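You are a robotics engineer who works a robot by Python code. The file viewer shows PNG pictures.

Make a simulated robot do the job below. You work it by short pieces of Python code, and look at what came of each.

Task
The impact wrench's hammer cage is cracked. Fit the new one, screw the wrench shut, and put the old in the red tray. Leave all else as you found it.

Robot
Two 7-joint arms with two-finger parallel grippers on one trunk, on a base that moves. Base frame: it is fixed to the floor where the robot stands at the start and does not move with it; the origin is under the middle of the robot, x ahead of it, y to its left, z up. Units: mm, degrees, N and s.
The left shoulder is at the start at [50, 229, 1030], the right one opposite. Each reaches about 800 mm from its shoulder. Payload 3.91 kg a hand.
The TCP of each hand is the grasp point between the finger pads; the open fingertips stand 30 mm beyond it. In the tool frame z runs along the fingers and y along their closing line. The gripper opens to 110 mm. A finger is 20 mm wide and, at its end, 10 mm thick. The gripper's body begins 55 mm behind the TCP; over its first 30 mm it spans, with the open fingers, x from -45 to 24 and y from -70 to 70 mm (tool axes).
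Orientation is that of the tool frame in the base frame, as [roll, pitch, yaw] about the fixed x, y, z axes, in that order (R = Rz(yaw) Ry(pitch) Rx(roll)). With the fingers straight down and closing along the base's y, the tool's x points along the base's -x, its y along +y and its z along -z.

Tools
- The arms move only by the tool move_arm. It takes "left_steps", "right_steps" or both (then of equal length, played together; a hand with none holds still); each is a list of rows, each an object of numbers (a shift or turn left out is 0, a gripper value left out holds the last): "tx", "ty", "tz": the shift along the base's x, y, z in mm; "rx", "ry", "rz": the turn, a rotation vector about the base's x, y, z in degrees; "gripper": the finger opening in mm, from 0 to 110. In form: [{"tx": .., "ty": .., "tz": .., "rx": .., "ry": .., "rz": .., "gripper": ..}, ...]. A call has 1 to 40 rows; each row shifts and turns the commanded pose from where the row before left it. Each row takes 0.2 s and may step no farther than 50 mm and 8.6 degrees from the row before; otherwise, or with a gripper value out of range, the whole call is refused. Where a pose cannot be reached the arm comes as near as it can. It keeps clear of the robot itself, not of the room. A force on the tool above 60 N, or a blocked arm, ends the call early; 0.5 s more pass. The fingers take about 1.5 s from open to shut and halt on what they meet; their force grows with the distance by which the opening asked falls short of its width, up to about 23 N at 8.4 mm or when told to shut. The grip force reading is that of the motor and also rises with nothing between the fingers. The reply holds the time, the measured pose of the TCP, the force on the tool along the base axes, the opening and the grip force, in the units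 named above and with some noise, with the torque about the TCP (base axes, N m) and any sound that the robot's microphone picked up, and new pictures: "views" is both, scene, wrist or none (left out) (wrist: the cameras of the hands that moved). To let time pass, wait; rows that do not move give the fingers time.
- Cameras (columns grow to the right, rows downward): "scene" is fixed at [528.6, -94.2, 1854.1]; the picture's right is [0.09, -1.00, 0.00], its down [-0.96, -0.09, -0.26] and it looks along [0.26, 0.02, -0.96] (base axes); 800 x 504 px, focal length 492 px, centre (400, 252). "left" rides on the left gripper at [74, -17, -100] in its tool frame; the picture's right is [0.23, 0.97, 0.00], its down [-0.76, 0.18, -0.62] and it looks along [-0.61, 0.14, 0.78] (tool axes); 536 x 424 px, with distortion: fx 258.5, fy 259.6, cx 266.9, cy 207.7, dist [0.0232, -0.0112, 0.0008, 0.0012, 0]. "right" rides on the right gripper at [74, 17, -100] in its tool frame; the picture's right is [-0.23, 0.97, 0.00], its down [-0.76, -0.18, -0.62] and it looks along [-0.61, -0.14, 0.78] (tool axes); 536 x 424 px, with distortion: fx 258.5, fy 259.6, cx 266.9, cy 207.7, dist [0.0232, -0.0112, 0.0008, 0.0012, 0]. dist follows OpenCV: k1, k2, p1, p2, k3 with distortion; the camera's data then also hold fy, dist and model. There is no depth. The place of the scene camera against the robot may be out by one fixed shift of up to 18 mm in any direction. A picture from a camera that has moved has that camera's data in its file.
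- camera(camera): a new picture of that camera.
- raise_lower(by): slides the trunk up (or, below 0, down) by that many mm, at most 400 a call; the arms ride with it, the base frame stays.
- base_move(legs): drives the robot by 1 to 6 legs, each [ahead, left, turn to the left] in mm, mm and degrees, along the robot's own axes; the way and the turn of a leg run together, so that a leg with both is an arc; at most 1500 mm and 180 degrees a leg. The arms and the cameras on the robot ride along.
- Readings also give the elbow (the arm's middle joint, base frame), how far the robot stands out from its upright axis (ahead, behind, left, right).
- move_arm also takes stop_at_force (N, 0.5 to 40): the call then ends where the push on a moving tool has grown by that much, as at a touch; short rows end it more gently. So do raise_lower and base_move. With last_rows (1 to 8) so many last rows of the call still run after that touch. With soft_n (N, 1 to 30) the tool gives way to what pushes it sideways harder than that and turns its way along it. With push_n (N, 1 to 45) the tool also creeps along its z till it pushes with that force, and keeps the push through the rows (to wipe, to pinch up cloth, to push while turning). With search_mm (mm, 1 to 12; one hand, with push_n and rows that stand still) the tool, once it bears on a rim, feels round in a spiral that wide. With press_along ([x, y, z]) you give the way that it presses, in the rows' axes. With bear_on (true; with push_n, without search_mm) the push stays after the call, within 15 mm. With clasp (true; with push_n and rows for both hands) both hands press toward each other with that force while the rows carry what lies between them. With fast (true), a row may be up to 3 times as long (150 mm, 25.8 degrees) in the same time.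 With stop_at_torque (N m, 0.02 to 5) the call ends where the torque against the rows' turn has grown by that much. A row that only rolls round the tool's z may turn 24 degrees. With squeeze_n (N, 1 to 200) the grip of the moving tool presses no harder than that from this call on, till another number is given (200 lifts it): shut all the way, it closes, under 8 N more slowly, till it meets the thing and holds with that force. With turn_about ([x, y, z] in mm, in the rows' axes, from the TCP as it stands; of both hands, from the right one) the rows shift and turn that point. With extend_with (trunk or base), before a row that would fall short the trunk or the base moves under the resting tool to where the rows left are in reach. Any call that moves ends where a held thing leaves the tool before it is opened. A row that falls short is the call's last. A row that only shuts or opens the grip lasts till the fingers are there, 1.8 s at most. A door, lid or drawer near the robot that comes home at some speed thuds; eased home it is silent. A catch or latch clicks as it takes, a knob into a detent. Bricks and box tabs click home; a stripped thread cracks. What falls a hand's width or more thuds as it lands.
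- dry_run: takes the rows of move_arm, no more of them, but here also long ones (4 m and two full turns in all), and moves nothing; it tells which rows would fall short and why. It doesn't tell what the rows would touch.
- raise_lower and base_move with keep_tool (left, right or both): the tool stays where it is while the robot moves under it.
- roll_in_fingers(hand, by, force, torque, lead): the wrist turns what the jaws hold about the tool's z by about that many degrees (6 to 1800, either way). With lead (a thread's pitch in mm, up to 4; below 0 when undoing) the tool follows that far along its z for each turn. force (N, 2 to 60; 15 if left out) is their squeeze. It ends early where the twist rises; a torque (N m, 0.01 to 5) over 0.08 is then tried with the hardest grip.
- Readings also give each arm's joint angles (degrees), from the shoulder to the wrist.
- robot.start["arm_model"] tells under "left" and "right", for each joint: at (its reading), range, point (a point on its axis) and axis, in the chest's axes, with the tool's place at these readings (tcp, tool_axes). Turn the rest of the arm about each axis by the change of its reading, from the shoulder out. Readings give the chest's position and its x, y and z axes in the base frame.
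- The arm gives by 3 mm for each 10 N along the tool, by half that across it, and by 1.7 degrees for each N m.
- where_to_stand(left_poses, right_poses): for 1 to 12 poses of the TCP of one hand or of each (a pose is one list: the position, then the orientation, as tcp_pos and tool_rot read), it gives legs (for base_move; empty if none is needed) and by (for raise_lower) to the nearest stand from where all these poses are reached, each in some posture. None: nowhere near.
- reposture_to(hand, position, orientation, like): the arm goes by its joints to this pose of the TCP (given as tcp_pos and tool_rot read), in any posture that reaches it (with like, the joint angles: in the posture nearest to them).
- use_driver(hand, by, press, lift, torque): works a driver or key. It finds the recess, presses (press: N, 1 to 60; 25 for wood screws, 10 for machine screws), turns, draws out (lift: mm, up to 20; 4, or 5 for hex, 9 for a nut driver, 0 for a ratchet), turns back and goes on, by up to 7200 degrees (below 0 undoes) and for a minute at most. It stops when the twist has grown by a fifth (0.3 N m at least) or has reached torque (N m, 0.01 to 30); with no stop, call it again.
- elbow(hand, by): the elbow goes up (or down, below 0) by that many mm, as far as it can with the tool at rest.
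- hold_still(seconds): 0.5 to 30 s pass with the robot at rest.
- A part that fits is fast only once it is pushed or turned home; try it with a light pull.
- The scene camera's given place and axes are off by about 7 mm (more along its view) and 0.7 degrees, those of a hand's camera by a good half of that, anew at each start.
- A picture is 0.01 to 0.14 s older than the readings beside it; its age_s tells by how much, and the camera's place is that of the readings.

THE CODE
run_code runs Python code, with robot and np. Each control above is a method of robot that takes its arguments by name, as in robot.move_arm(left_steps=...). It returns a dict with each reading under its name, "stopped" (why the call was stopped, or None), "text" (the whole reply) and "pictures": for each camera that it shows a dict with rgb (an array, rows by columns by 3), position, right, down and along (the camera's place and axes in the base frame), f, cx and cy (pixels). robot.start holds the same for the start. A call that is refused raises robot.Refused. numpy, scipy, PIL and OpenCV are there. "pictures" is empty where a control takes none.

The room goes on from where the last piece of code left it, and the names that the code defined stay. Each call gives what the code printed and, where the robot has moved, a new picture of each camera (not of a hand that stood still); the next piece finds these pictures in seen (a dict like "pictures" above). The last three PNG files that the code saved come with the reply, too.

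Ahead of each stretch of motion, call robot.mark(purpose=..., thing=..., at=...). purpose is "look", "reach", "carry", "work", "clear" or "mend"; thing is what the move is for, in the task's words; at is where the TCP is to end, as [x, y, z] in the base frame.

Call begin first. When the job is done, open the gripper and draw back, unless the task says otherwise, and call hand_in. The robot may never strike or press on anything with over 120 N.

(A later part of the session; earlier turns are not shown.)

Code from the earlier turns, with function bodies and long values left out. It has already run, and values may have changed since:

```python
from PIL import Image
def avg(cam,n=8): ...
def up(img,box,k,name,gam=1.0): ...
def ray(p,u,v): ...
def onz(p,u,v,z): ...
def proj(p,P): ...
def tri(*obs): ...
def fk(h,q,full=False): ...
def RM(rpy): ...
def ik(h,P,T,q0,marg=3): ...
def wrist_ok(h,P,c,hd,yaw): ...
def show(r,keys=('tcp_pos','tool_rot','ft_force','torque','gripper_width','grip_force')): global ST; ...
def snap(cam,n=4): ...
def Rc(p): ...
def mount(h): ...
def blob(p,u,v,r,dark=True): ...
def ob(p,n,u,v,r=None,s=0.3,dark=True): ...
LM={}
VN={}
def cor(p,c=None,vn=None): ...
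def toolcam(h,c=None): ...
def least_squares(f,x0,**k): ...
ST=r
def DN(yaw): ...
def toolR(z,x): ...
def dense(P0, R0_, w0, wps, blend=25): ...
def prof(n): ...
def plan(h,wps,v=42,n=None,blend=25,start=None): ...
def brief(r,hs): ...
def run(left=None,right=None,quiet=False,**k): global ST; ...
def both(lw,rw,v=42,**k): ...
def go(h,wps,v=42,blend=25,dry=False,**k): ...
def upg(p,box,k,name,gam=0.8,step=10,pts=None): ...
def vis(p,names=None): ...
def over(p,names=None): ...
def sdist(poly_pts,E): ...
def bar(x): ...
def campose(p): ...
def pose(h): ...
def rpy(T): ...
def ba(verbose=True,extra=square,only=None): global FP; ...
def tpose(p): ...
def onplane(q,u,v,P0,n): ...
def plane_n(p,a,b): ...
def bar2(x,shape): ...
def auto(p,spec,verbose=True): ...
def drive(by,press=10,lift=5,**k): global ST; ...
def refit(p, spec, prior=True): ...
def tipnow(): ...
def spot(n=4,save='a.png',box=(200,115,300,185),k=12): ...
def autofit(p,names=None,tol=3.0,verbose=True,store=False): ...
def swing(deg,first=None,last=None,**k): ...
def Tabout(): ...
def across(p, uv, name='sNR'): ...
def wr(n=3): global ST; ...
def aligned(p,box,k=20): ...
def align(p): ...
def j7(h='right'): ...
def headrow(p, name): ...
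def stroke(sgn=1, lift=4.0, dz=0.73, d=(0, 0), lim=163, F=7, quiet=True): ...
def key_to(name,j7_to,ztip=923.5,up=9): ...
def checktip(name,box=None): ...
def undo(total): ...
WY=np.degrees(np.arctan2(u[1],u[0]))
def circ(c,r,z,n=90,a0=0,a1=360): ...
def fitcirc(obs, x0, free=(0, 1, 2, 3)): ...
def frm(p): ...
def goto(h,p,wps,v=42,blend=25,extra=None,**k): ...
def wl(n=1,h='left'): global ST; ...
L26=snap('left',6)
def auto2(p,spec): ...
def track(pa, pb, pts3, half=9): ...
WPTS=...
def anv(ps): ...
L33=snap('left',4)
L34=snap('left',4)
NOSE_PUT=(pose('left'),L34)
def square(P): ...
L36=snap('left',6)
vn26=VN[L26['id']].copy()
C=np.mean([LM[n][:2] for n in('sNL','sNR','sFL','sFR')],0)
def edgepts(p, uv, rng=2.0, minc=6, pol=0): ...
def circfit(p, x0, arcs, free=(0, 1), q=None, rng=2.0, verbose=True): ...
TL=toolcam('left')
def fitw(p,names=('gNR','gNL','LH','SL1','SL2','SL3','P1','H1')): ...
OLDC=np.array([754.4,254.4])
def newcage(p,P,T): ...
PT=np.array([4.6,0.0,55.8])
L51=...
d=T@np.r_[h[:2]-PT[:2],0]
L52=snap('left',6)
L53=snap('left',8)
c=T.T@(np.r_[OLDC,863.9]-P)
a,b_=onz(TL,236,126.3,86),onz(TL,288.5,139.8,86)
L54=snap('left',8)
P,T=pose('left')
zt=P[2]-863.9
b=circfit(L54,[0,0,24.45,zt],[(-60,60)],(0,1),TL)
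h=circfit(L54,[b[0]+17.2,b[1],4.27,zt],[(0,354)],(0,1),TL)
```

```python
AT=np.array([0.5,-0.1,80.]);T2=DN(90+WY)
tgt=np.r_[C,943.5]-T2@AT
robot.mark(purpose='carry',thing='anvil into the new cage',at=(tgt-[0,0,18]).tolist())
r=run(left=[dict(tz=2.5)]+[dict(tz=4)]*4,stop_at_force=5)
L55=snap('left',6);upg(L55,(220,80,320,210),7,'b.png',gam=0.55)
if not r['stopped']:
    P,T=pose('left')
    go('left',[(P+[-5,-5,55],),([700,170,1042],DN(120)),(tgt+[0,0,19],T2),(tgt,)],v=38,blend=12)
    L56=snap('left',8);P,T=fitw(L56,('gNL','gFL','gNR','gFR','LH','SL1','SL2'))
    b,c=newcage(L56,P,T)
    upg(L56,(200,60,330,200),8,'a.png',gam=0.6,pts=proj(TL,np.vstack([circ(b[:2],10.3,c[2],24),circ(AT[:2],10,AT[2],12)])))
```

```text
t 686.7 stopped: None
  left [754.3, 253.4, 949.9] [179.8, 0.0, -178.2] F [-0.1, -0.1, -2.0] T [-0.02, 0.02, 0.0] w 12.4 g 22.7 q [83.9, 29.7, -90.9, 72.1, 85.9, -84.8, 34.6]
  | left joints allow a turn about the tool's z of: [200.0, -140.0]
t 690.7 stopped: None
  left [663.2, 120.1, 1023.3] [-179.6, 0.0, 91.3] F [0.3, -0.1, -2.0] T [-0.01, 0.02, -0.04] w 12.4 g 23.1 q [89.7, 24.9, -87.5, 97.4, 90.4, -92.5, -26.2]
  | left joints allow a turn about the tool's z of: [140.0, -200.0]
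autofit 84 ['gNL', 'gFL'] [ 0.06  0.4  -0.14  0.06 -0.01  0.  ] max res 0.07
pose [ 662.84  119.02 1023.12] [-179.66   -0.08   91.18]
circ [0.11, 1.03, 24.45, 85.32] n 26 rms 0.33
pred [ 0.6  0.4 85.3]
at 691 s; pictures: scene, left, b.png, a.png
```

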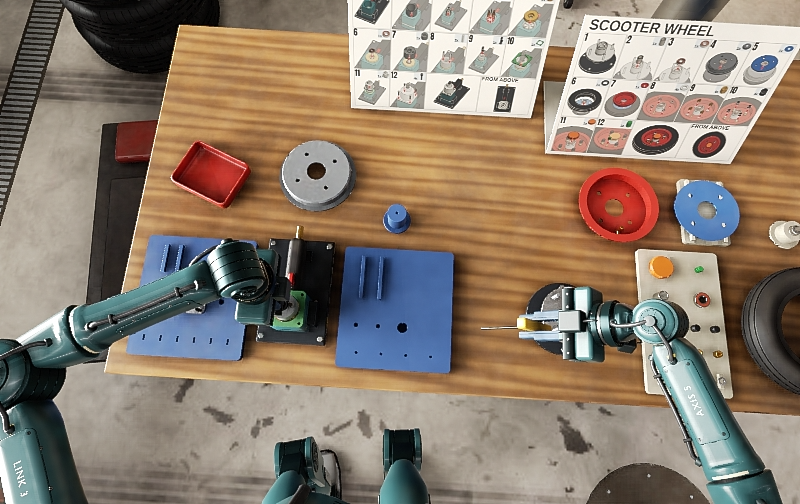

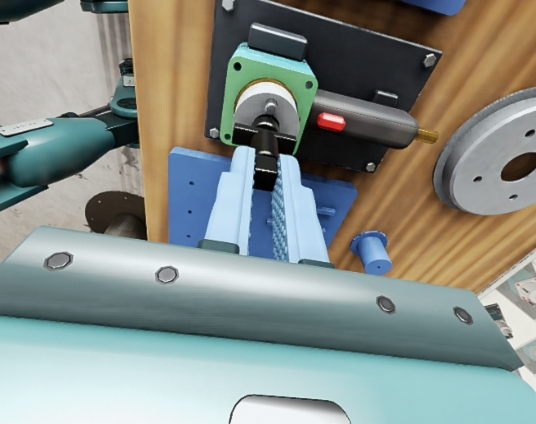

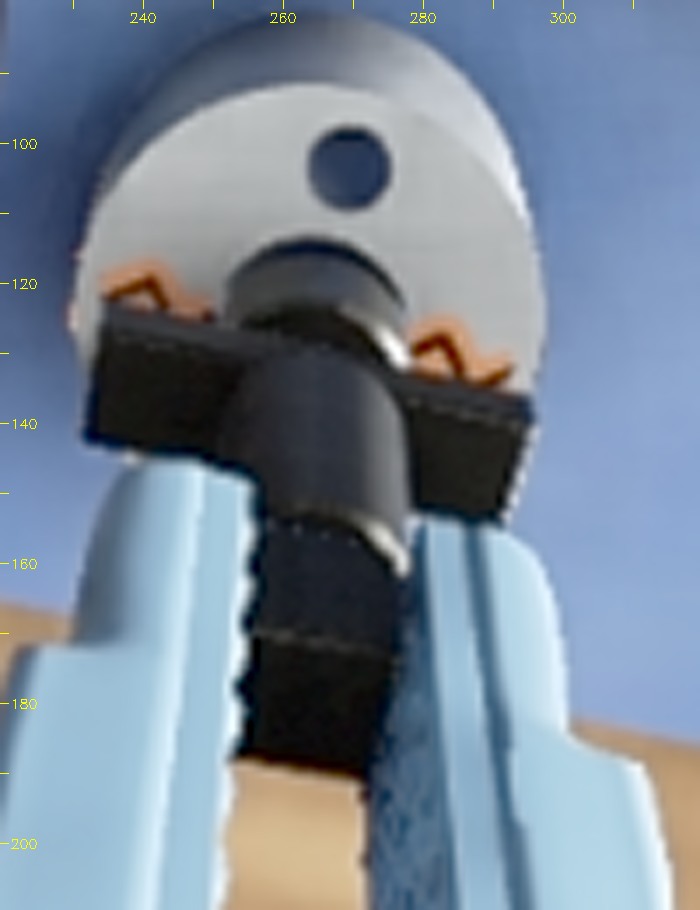

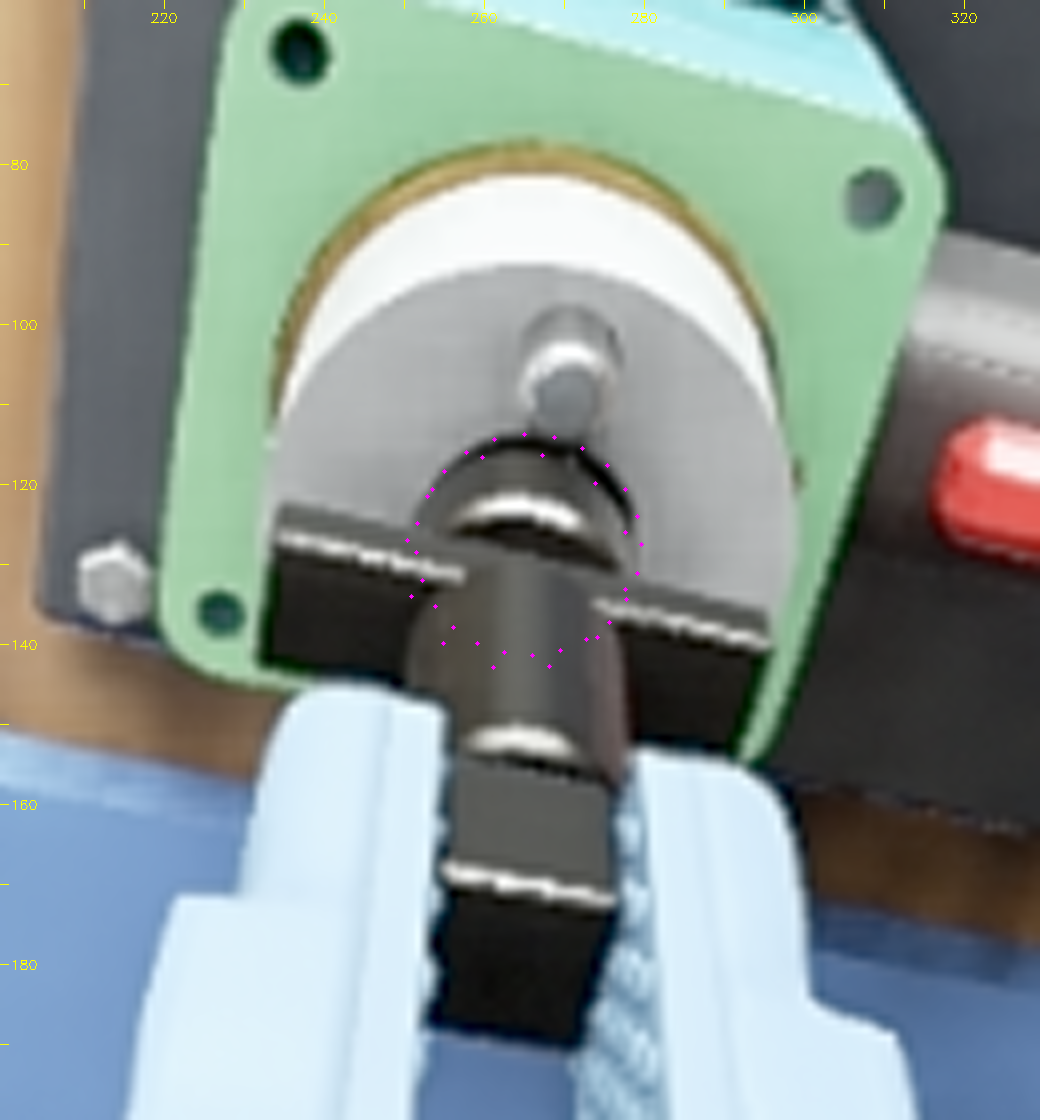

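```python
d=T@np.r_[b[:2]-AT[:2],0];print(d)
run(left=[dict(tx=float(d[0]),ty=float(d[1]),tz=-1.5),dict(tz=-2),dict(tz=-2),dict(tz=-2)]+[dict(tz=-3)]*3+[dict(tz=-1.5)]*4,stop_at_force=5)
L57=snap('left',6);P,T=fitw(L57,('gNL','gFL','gNR','gFR','LH'));print('foot',P+T@AT)
Image.fromarray(np.hstack([upg(p,(220,80,320,210),7,None,gam=0.55) for p in (L54,L57)])).save('a.png')
```

```text
[ 1.1 -0.4 -0. ]
t 693.4 stopped: stopped in row 11 (left hand): the force on the tool changed by as much as was asked; the commanded pose now lies on the row's line, as far along as the tool got
  left [663.1, 118.8, 1006.7] [-179.7, 0.0, 91.3] F [0.5, 0.3, 0.5] T [0.04, 0.02, -0.02] w 12.4 g 22.9 q [87.9, 24.6, -88.4, 96.9, 88.5, -91.1, -26.4]
  | left joints allow a turn about the tool's z of: [140.0, -200.0]
  | stopped in row 11 (left hand): the force on the tool changed by as much as was asked; the commanded pose now lies on the row's line, as far along as the tool got
autofit 85 ['gNL', 'gFL', 'gNR'] [-0.19  0.19 -0.04  0.02  0.03 -0.01] max res 0.04
pose [ 664.47  118.6  1005.83] [-179.7     0.     91.25]
foot [663.9 119.1 925.8]
at 693 s; pictures: scene, left, a.png
```

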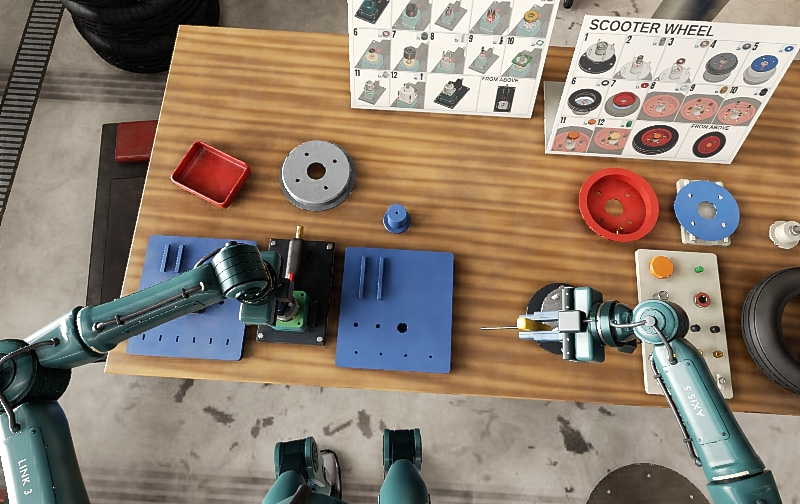

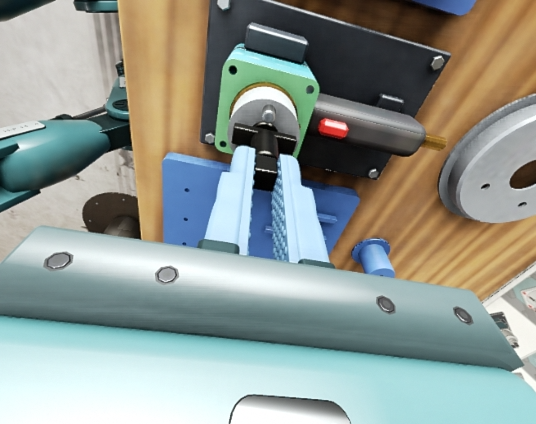

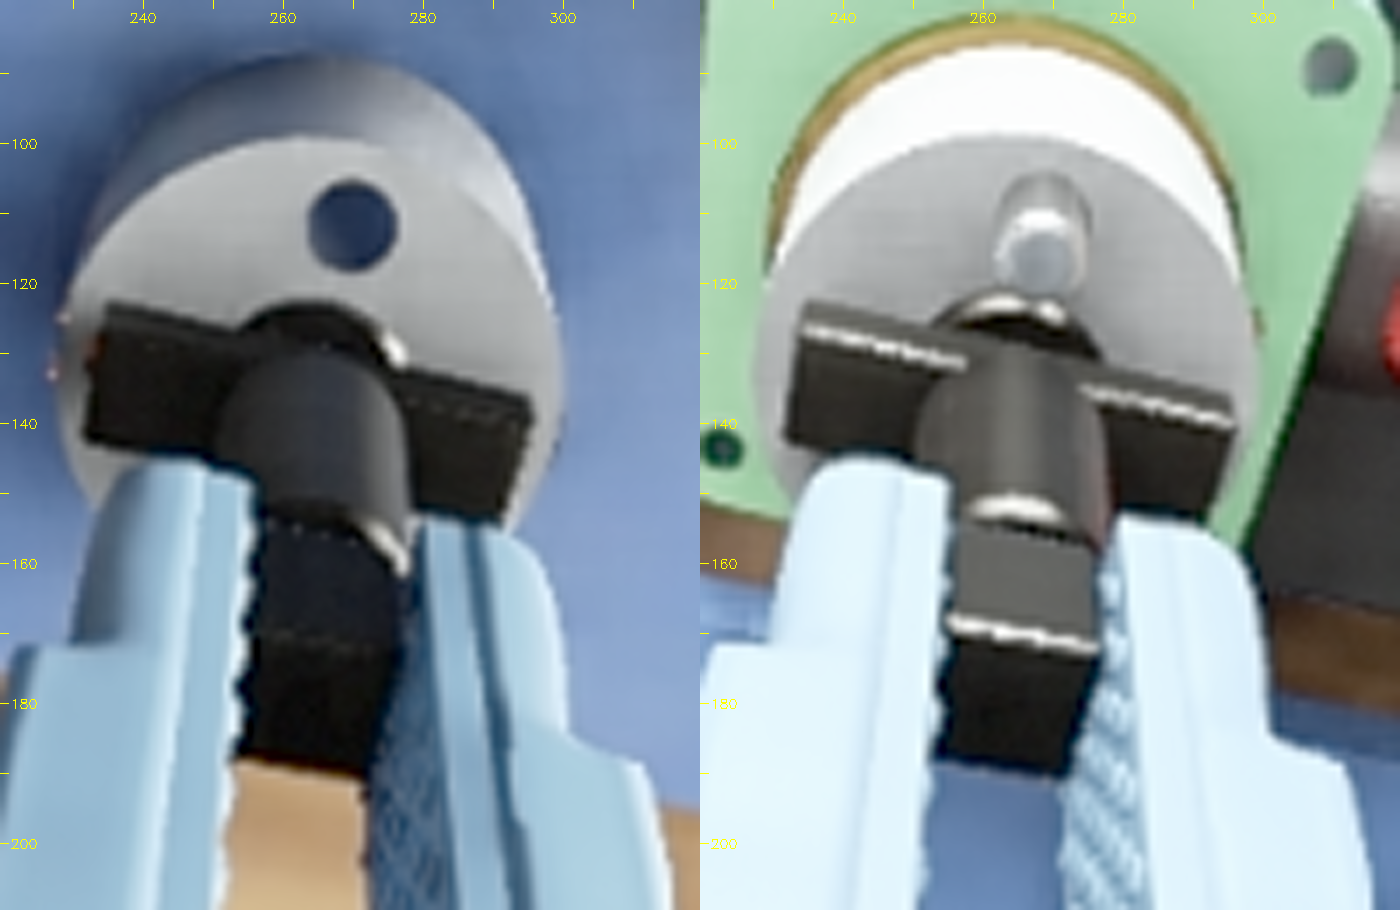

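```python
robot.mark(purpose='clear',thing='anvil',at=[664,119,1040])
run(left=[dict(gripper=26),dict(tz=10,gripper=36),dict(tz=14,gripper=46),dict(tz=8,gripper=52)],quiet=True)
L58=snap('left',8);P,T=fitw(L58,('gNL','gFL','gNR','gFR','LH'))
upg(L58,(215,55,325,185),9,'a.png',gam=0.55,pts=proj(cor(L58),[[C[0]+a*6,C[1]+b*6,990] for a in(-1,1) for b in(-1,1)]))
Pn,Tn=NOSE_PUT[0];print(Pn,rpy(Tn))
robot.mark(purpose='reach',thing='nose with its four screws',at=Pn.tolist())
go('left',[([672,240,1030],DN(150),72),(Pn+[0,-6,85],Tn,74),(Pn+[0,0,58],)],blend=16)
L59=snap('left',8);P,T=fitw(L59,('LH','SL1','SL2','SL3','SL4','SL5','SL6'))
upg(L59,(190,40,350,210),6,'b.png',gam=0.7)
```

```text
autofit 86 ['gNL', 'gFL', 'gNR'] [-0.17  1.37 -0.31  0.19  0.03 -0.01] max res 0.1
pose [ 664.17  118.38 1037.91] [-179.74   -0.12   91.19]
[680.9 334.1 882.4] [-179.9    0.4 -178.9]
t 698.1 stopped: None
  left [679.9, 335.7, 940.1] [-179.7, 0.1, -179.1] F [0.8, 0.1, -0.3] T [-0.03, -0.01, -0.01] w 74.1 g 0.1 q [79.0, 49.4, -87.9, 89.8, 83.1, -83.5, 31.6]
  | left joints allow a turn about the tool's z of: [200.0, -140.0]
autofit 87 ['LH'] [-0.05 -0.17  0.02 -0.02  0.01 -0.01] max res 0.03
pose [680.48 335.23 939.02] [-179.73    0.25 -179.07]
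at 698 s; pictures: scene, left, a.png, b.png
```

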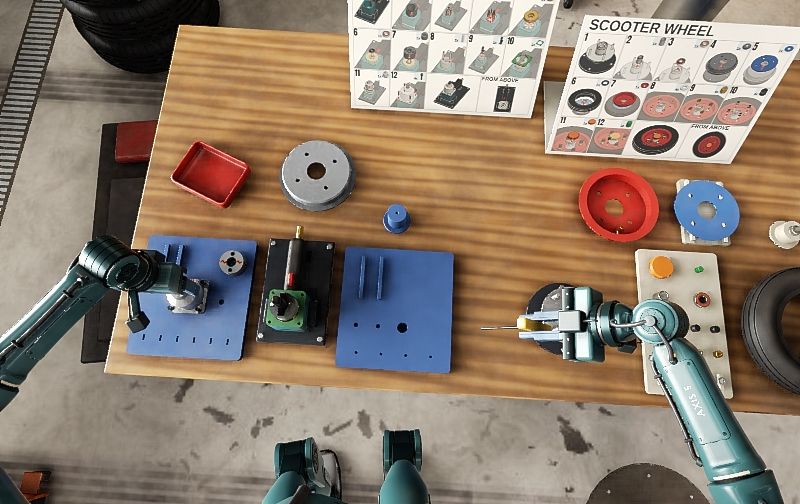

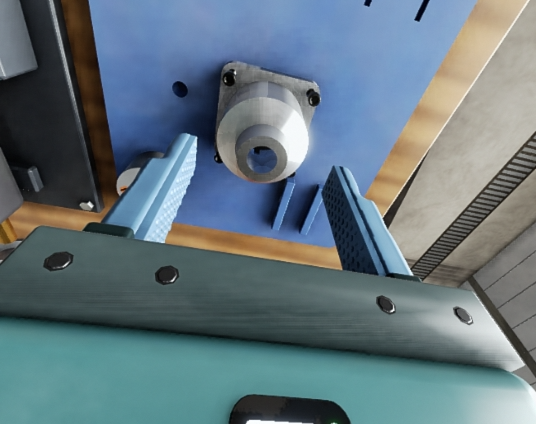

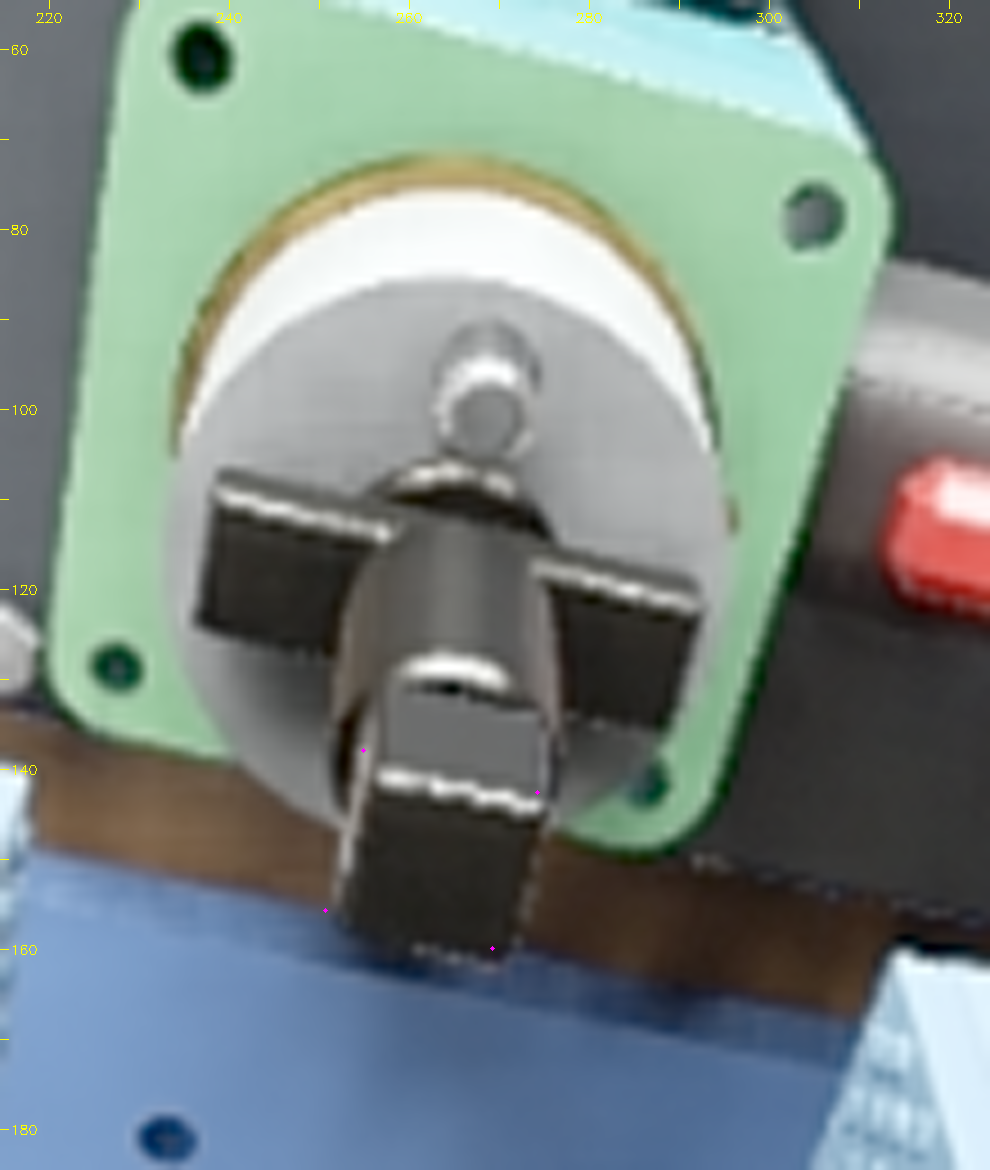

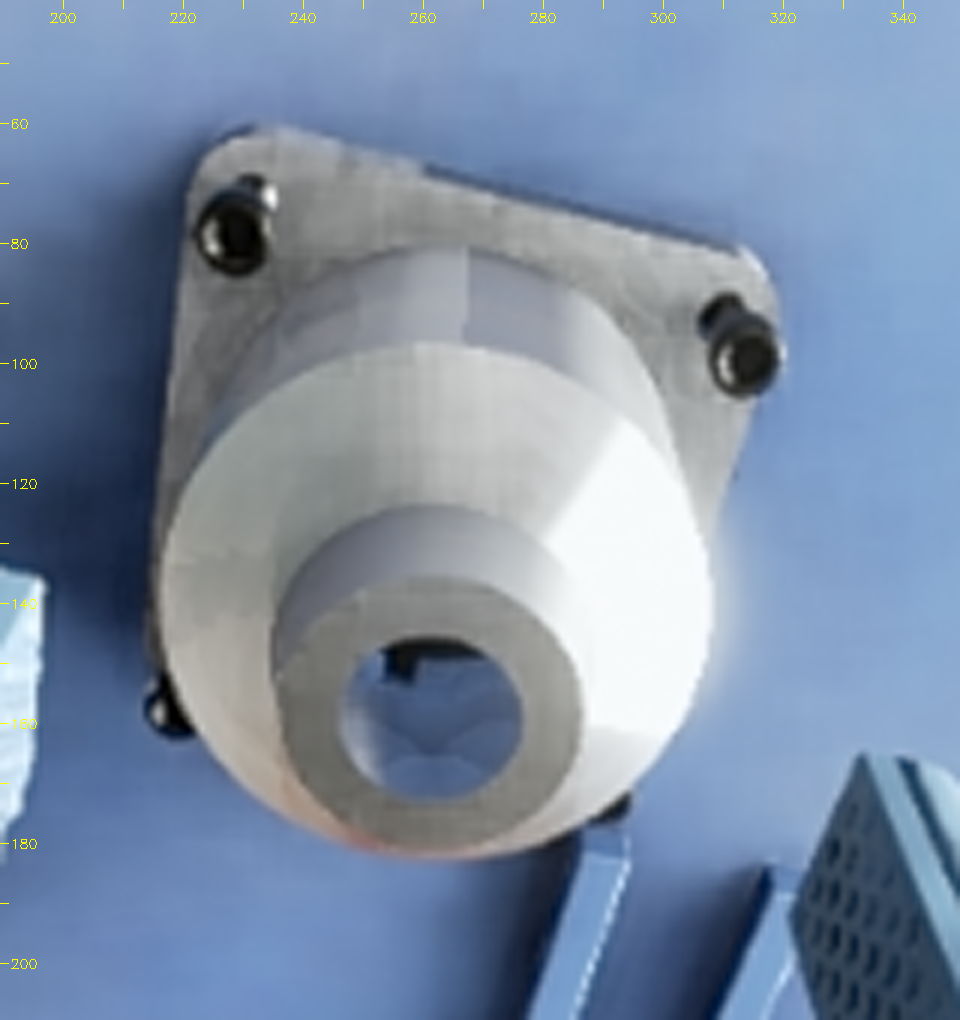

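```python
VN[L26['id']]=vn26
GP=[LM[n] for n in('LH','SL1','SL2','P1','B1','B2')]+WPTS[8:]
track(L36,L26,GP);P26,T26=tpose(L26);print('C in tool',T26.T@(np.r_[C,969]-P26),T26.T@(np.r_[C,913]-P26))
c=T26.T@(np.r_[C,969]-P26)
n27=circfit(L33,[c[0],c[1],15,c[2]],[(0,354)],(0,1,2),TL);n27b=circfit(L33,[c[0],c[1],8.8,c[2]],[(0,354)],(0,1,2),TL)
c2=T26.T@(np.r_[C,913]-P26);n27c=circfit(L33,[c2[0],c2[1],29.4,c2[2]],[(-45,45)],(0,1),TL)
P,T=pose('left');z=P[2]-(882.4-c[2]);print(P,z)
n=circfit(L59,[0,-1,n27[2],z],[(0,354)],(0,1),TL,rng=3);nb=circfit(L59,[n[0],n[1],n27b[2],z],[(0,354)],(0,1),TL);circfit(L59,[n[0],n[1],29.4,z+56],[(-45,45)],(0,1),TL)
```

```text
track 52 11 res [0.19 0.08 0.1  0.21 0.1  0.07 0.17 0.08 0.14 0.12 0.13] pose [662.2  119.61 951.24] [-179.81    0.39 -178.83]
C in tool [ -0.6   0.  -17.8] [-0.2  0.2 38.2]
circ [-2.55, 0.12, 15.32, -17.76] n 55 rms 0.29
circ [-2.53, 0.19, 9.14, -17.76] n 57 rms 0.32
circ [-0.14, -0.05, 29.4, 38.24] n 15 rms 0.23
[680.2 335.6 939.6] 39.400944739433385
circ [-1.51, -1.17, 15.32, 39.4] n 47 rms 0.39
circ [-1.44, -1.11, 9.14, 39.4] n 59 rms 0.19
circ [-0.52, -0.3, 29.4, 95.4] n 14 rms 0.67
at 698 s; pictures: none, as the robot has not moved
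```

```python
go('left',[([P[0]-0.1,P[1]-1.3,915],Tn,70),([P[0]-0.1,P[1]-1.3,882.6],)],v=22,blend=8)
run(left=[dict(gripper=0),dict(),dict()])
L60=snap('left',8)
NZ=-20.0
for p in (L33,L60):
    circfit(p,[-0.5,0,15,NZ],[(0,354)],(0,1,2),TL);circfit(p,[-0.2,0,29.4,38.24],[(-45,45)],(0,1),TL)
Image.fromarray(np.hstack([upg(p,(195,70,345,260),5,None,gam=0.7) for p in (L34,L60)])).save('a.png')
```

```text
t 699.3 stopped: None
  left [679.3, 335.3, 883.4] [180.0, 0.3, -178.7] F [-0.6, -0.6, 0.4] T [-0.03, -0.01, 0.01] w 69.9 g 0.0 q [75.0, 47.6, -91.5, 86.7, 80.3, -76.7, 31.8]
  | left joints allow a turn about the tool's z of: [200.0, -140.0]
t 700.5 stopped: None
  left [679.4, 335.4, 883.2] [180.0, 0.3, -178.7] F [0.4, 0.4, -0.3] T [0.03, -0.08, -0.03] w 58.9 g 22.8 q [75.0, 47.5, -91.5, 86.7, 80.2, -76.6, 31.8]
  | left_mean force: [-0.18, -0.08, 0.48]
  | right_mean force: [0.03, -0.31, -0.21]
  | left joints allow a turn about the tool's z of: [200.0, -140.0]
circ [-0.48, -0.29, 14.89, -20.0] n 54 rms 0.25
circ [-0.14, -0.04, 29.4, 38.24] n 15 rms 0.23
circ [-0.14, -0.26, 14.75, -20.0] n 56 rms 0.26
circ [-0.08, -0.17, 29.4, 38.24] n 13 rms 0.54
at 701 s; pictures: scene, left, a.png
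```

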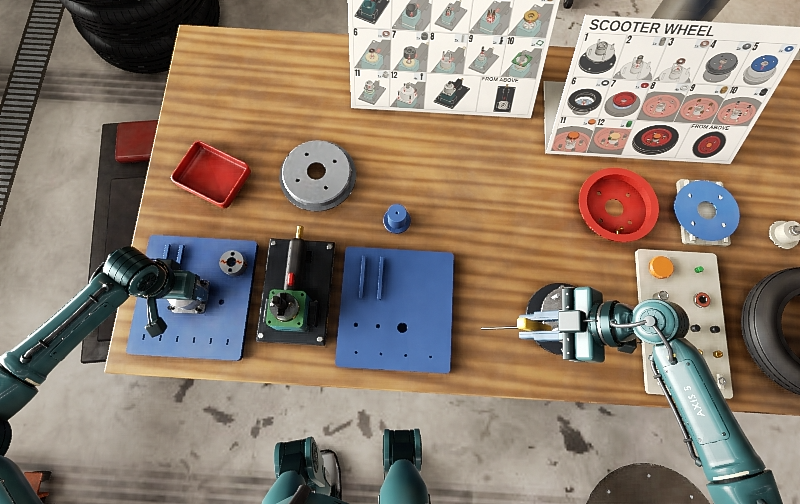

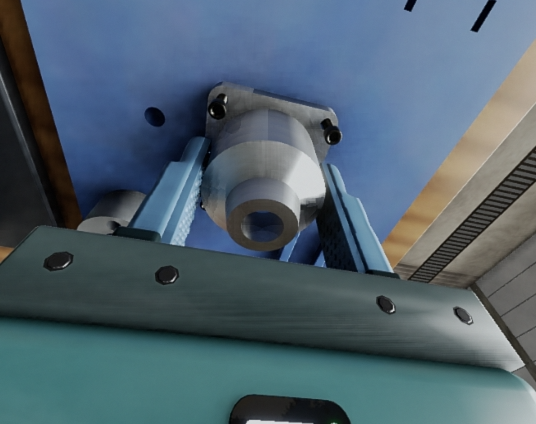

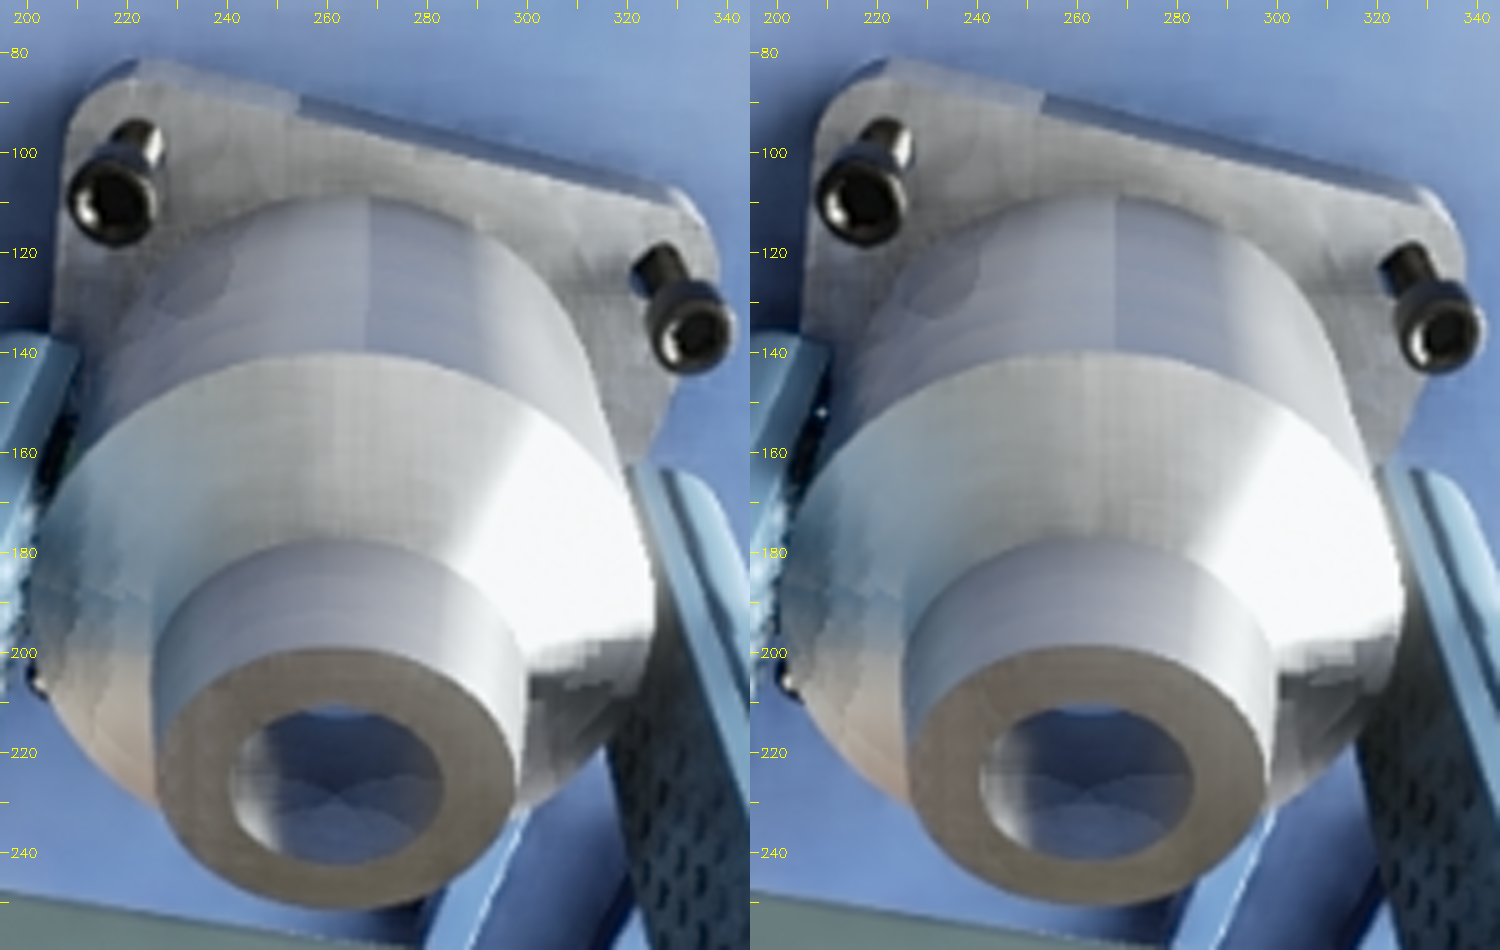

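```python
NT=P26+[0.2,0,0];print(NT,rpy(T26))
robot.mark(purpose='carry',thing='nose onto the wrench',at=NT.tolist())
P,T=pose('left')
go('left',[(P+[0,0,45],),([674,250,1040],T26),([NT[0],NT[1]+25,1072],),(NT+[0,0,108],),(NT+[0,0,50],)],v=36,blend=14)
L61=snap('left',8);P,T=fitw(L61,('gNR','gNL','LH','SL1','SL2','SL3','P1'));print(P-NT)
GP2=GP+[LM['gNR'],LM['gNL']]
P,T=track(L36,L61,GP2);print(P-NT)
circfit(L61,[-0.5,0,15,NZ],[(0,354)],(0,1,2),TL)
upg(L61,(180,30,360,260),5,'a.png',gam=0.7)
```

```text
[662.4 119.6 951.2] [-179.8    0.4 -178.8]
t 703.5 stopped: None
  left [662.9, 119.7, 1003.0] [-180.0, 0.4, -178.7] F [0.5, -0.2, -1.5] T [-0.02, 0.01, -0.03] w 58.9 g 22.6 q [87.3, 25.0, -88.0, 97.9, 87.3, -91.0, 64.2]
  | left joints allow a turn about the tool's z of: [230.0, -110.0]
autofit 89 ['gNR', 'gNL', 'LH', 'SL1', 'SL2', 'SL3', 'P1'] [ 0.33  0.07  0.48 -0.02 -0.07 -0.03] max res 0.2
pose [ 662.9   119.13 1002.03] [-180.      0.46 -178.7 ]
[ 0.5 -0.5 50.8]
track 89 11 res [0.3  0.05 0.07 0.12 0.32 0.32 0.26 0.18 0.06 0.12 0.26] pose [ 663.3   119.06 1001.21] [ 179.93    0.32 -178.75]
[ 0.9 -0.5 50. ]
circ [-0.15, -0.29, 14.76, -20.0] n 53 rms 0.19
at 704 s; pictures: scene, left, a.png
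```

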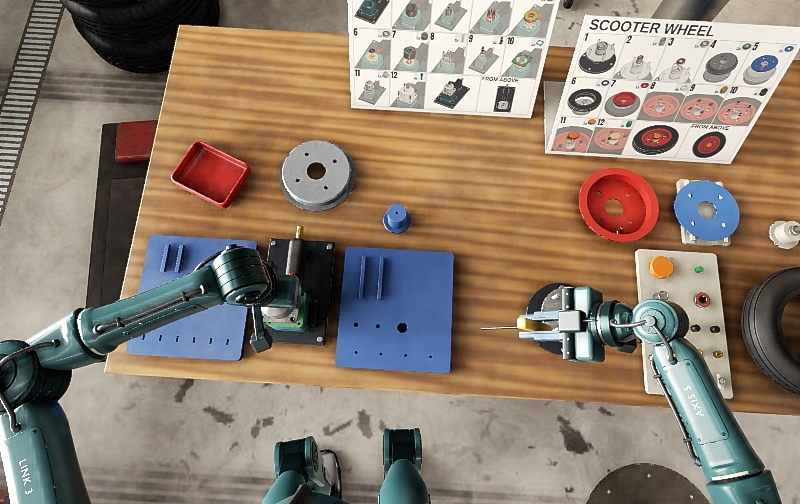

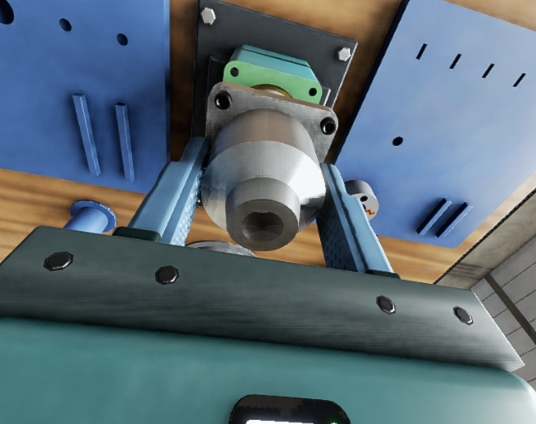

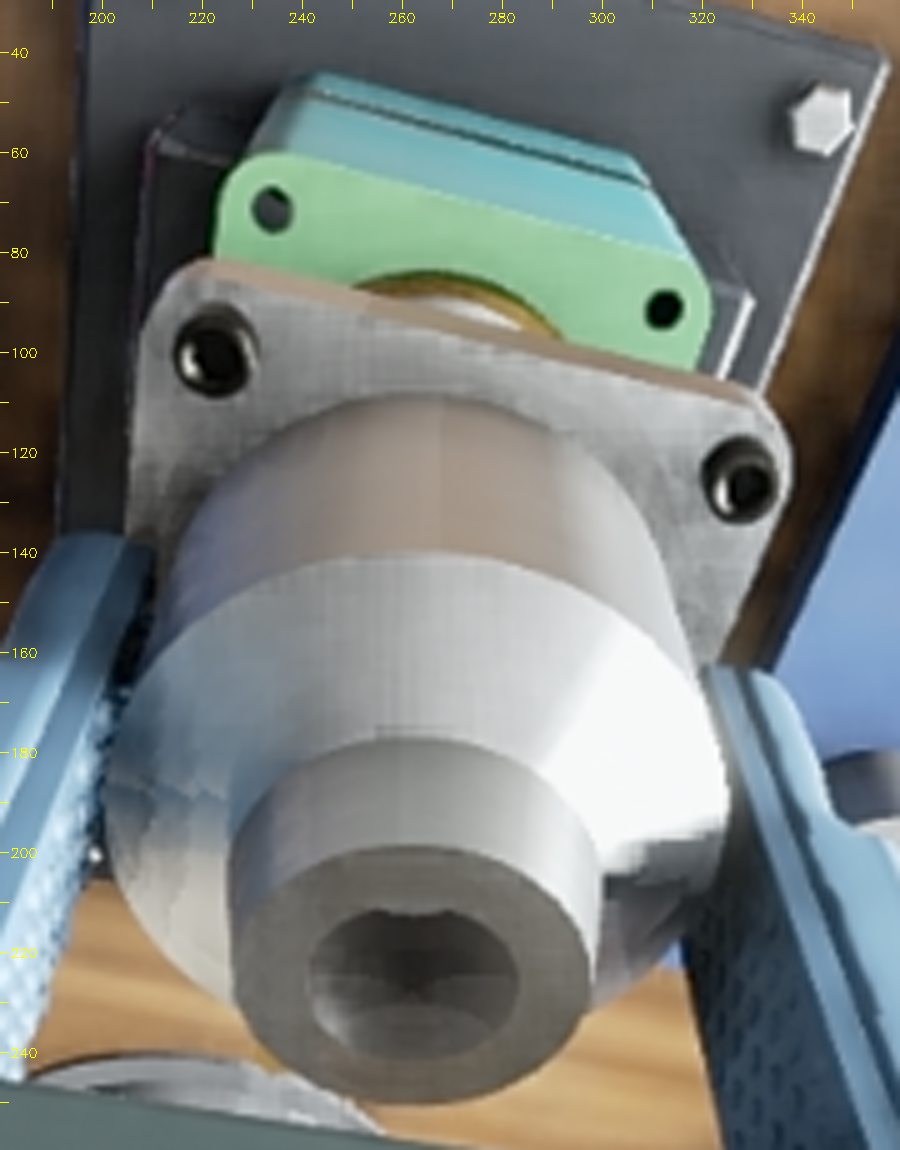

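```python
run(left=[dict(tx=-0.3,ty=0.4,tz=-4),dict(tz=-4),dict(tz=-3),dict(tz=-3),dict(tz=-3),dict(tz=-4),dict(tz=-5),dict(tz=-5),dict(tz=-4),dict(tz=-4)],stop_at_force=5)
L62=snap('left',8);P,T=track(L36,L62,GP);print(P-NT)
upg(L62,(180,30,360,260),5,'a.png',gam=0.7)
```

```text
t 705.9 stopped: None
  left [662.6, 118.8, 963.4] [179.9, 0.4, -178.7] F [0.6, -0.2, -2.0] T [0.0, 0.01, -0.01] w 58.9 g 23.3 q [83.7, 24.9, -91.0, 97.3, 83.6, -87.1, 64.0]
  | left joints allow a turn about the tool's z of: [230.0, -110.0]
track 90 10 res [0.29 0.09 0.1  0.18 0.1  0.06 0.07 0.58 1.18 0.05] pose [662.69 119.16 962.2 ] [ 179.95    0.4  -178.74]
[ 0.3 -0.4 11. ]
at 706 s; pictures: scene, left, a.png
```

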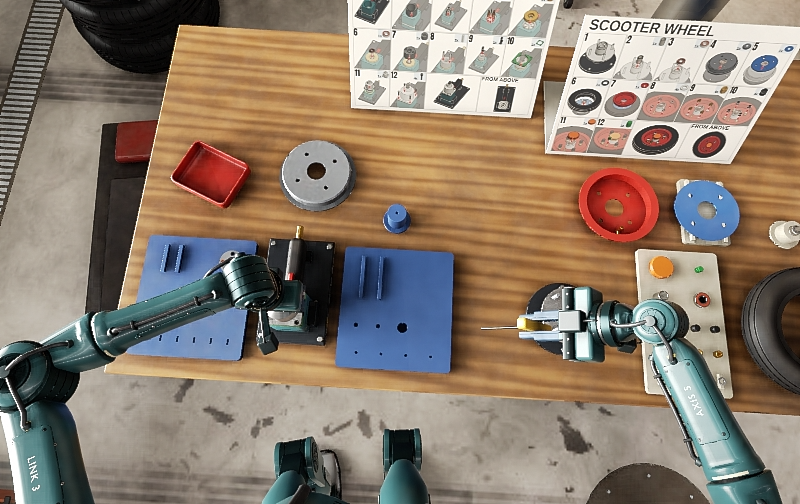

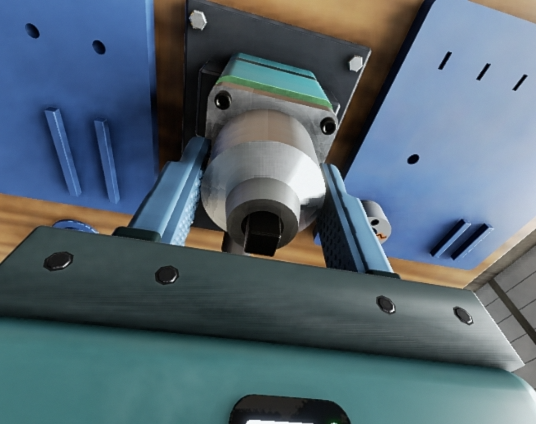

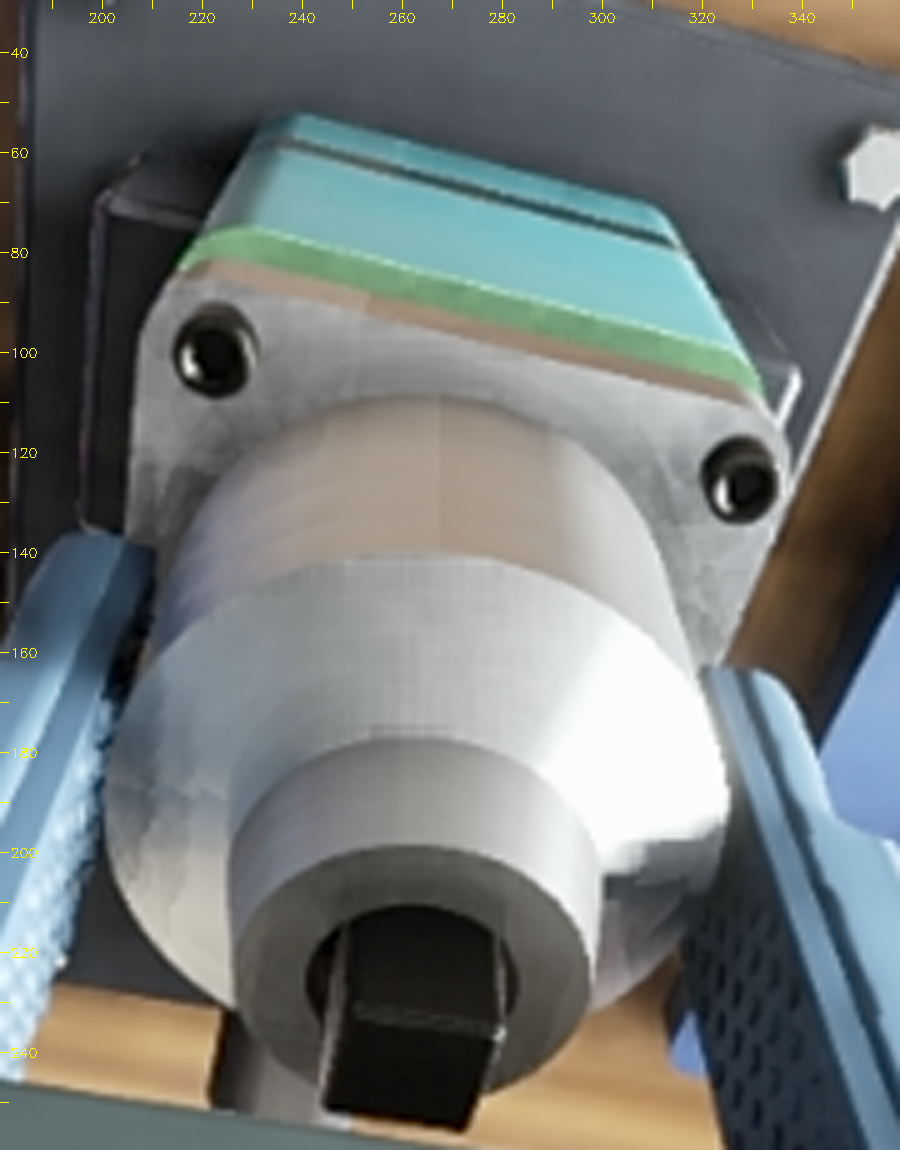

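```python
import inspect
print(ST['text'] if 'text' in ST else ST.keys())
p=snap('left',3)
from PIL import Image
Image.fromarray(np.clip(p['rgb'],0,255).astype(np.uint8)).resize((1072,848),Image.LANCZOS).save('now_left.png')
Image.fromarray(np.clip(L26['rgb'],0,255).astype(np.uint8)).resize((1072,848),Image.LANCZOS).save('L26.png')
s=snap('scene',2)
Image.fromarray(np.clip(s['rgb'],0,255).astype(np.uint8)).resize((1600,1008),Image.LANCZOS).save('now_scene.png')
```

```text
clock: 705.9
left_tcp_pos: [662.6, 118.8, 963.4]
left_tool_rot: [179.9, 0.4, -178.7]
left_ft_force: [0.6, -0.2, -2.0]
left_torque: [0.0, 0.01, -0.01]
left_gripper_width: 58.9
left_grip_force: 23.3
left_joint angles: [83.7, 24.9, -91.0, 97.3, 83.6, -87.1, 64.0]
left_elbow: [506.5, 377.0, 1169.8]
right_tcp_pos: [649.6, -330.3, 1019.1]
right_tool_rot: [179.7, 45.0, -90.1]
right_ft_force: [-0.4, -0.2, 0.0]
right_torque: [0.03, 0.0, -0.01]
right_gripper_width: 17.1
right_grip_force: 22.5
right_joint angles: [81.7, 95.6, -91.2, 104.8, -46.3, 70.1, 97.1]
right_elbow: [365.2, -541.9, 1204.7]
left joints allow a turn about the tool's z of: [230.0, -110.0]
trunk travel left (down, up): [-422.0, 81.0]
robot x, y, heading: [229.9, -18.2, 9.5]
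stands out: [494.0, 295.0, 397.0, 595.0]
chest position: [230.9, -17.8, 1200.3]
chest axes: [[0.9851, 0.1721, -0.0002], [-0.1721, 0.9851, 0.0], [0.0002, 0.0, 1.0]]
at 706 s; pictures: now_left.png, L26.png, now_scene.png
```

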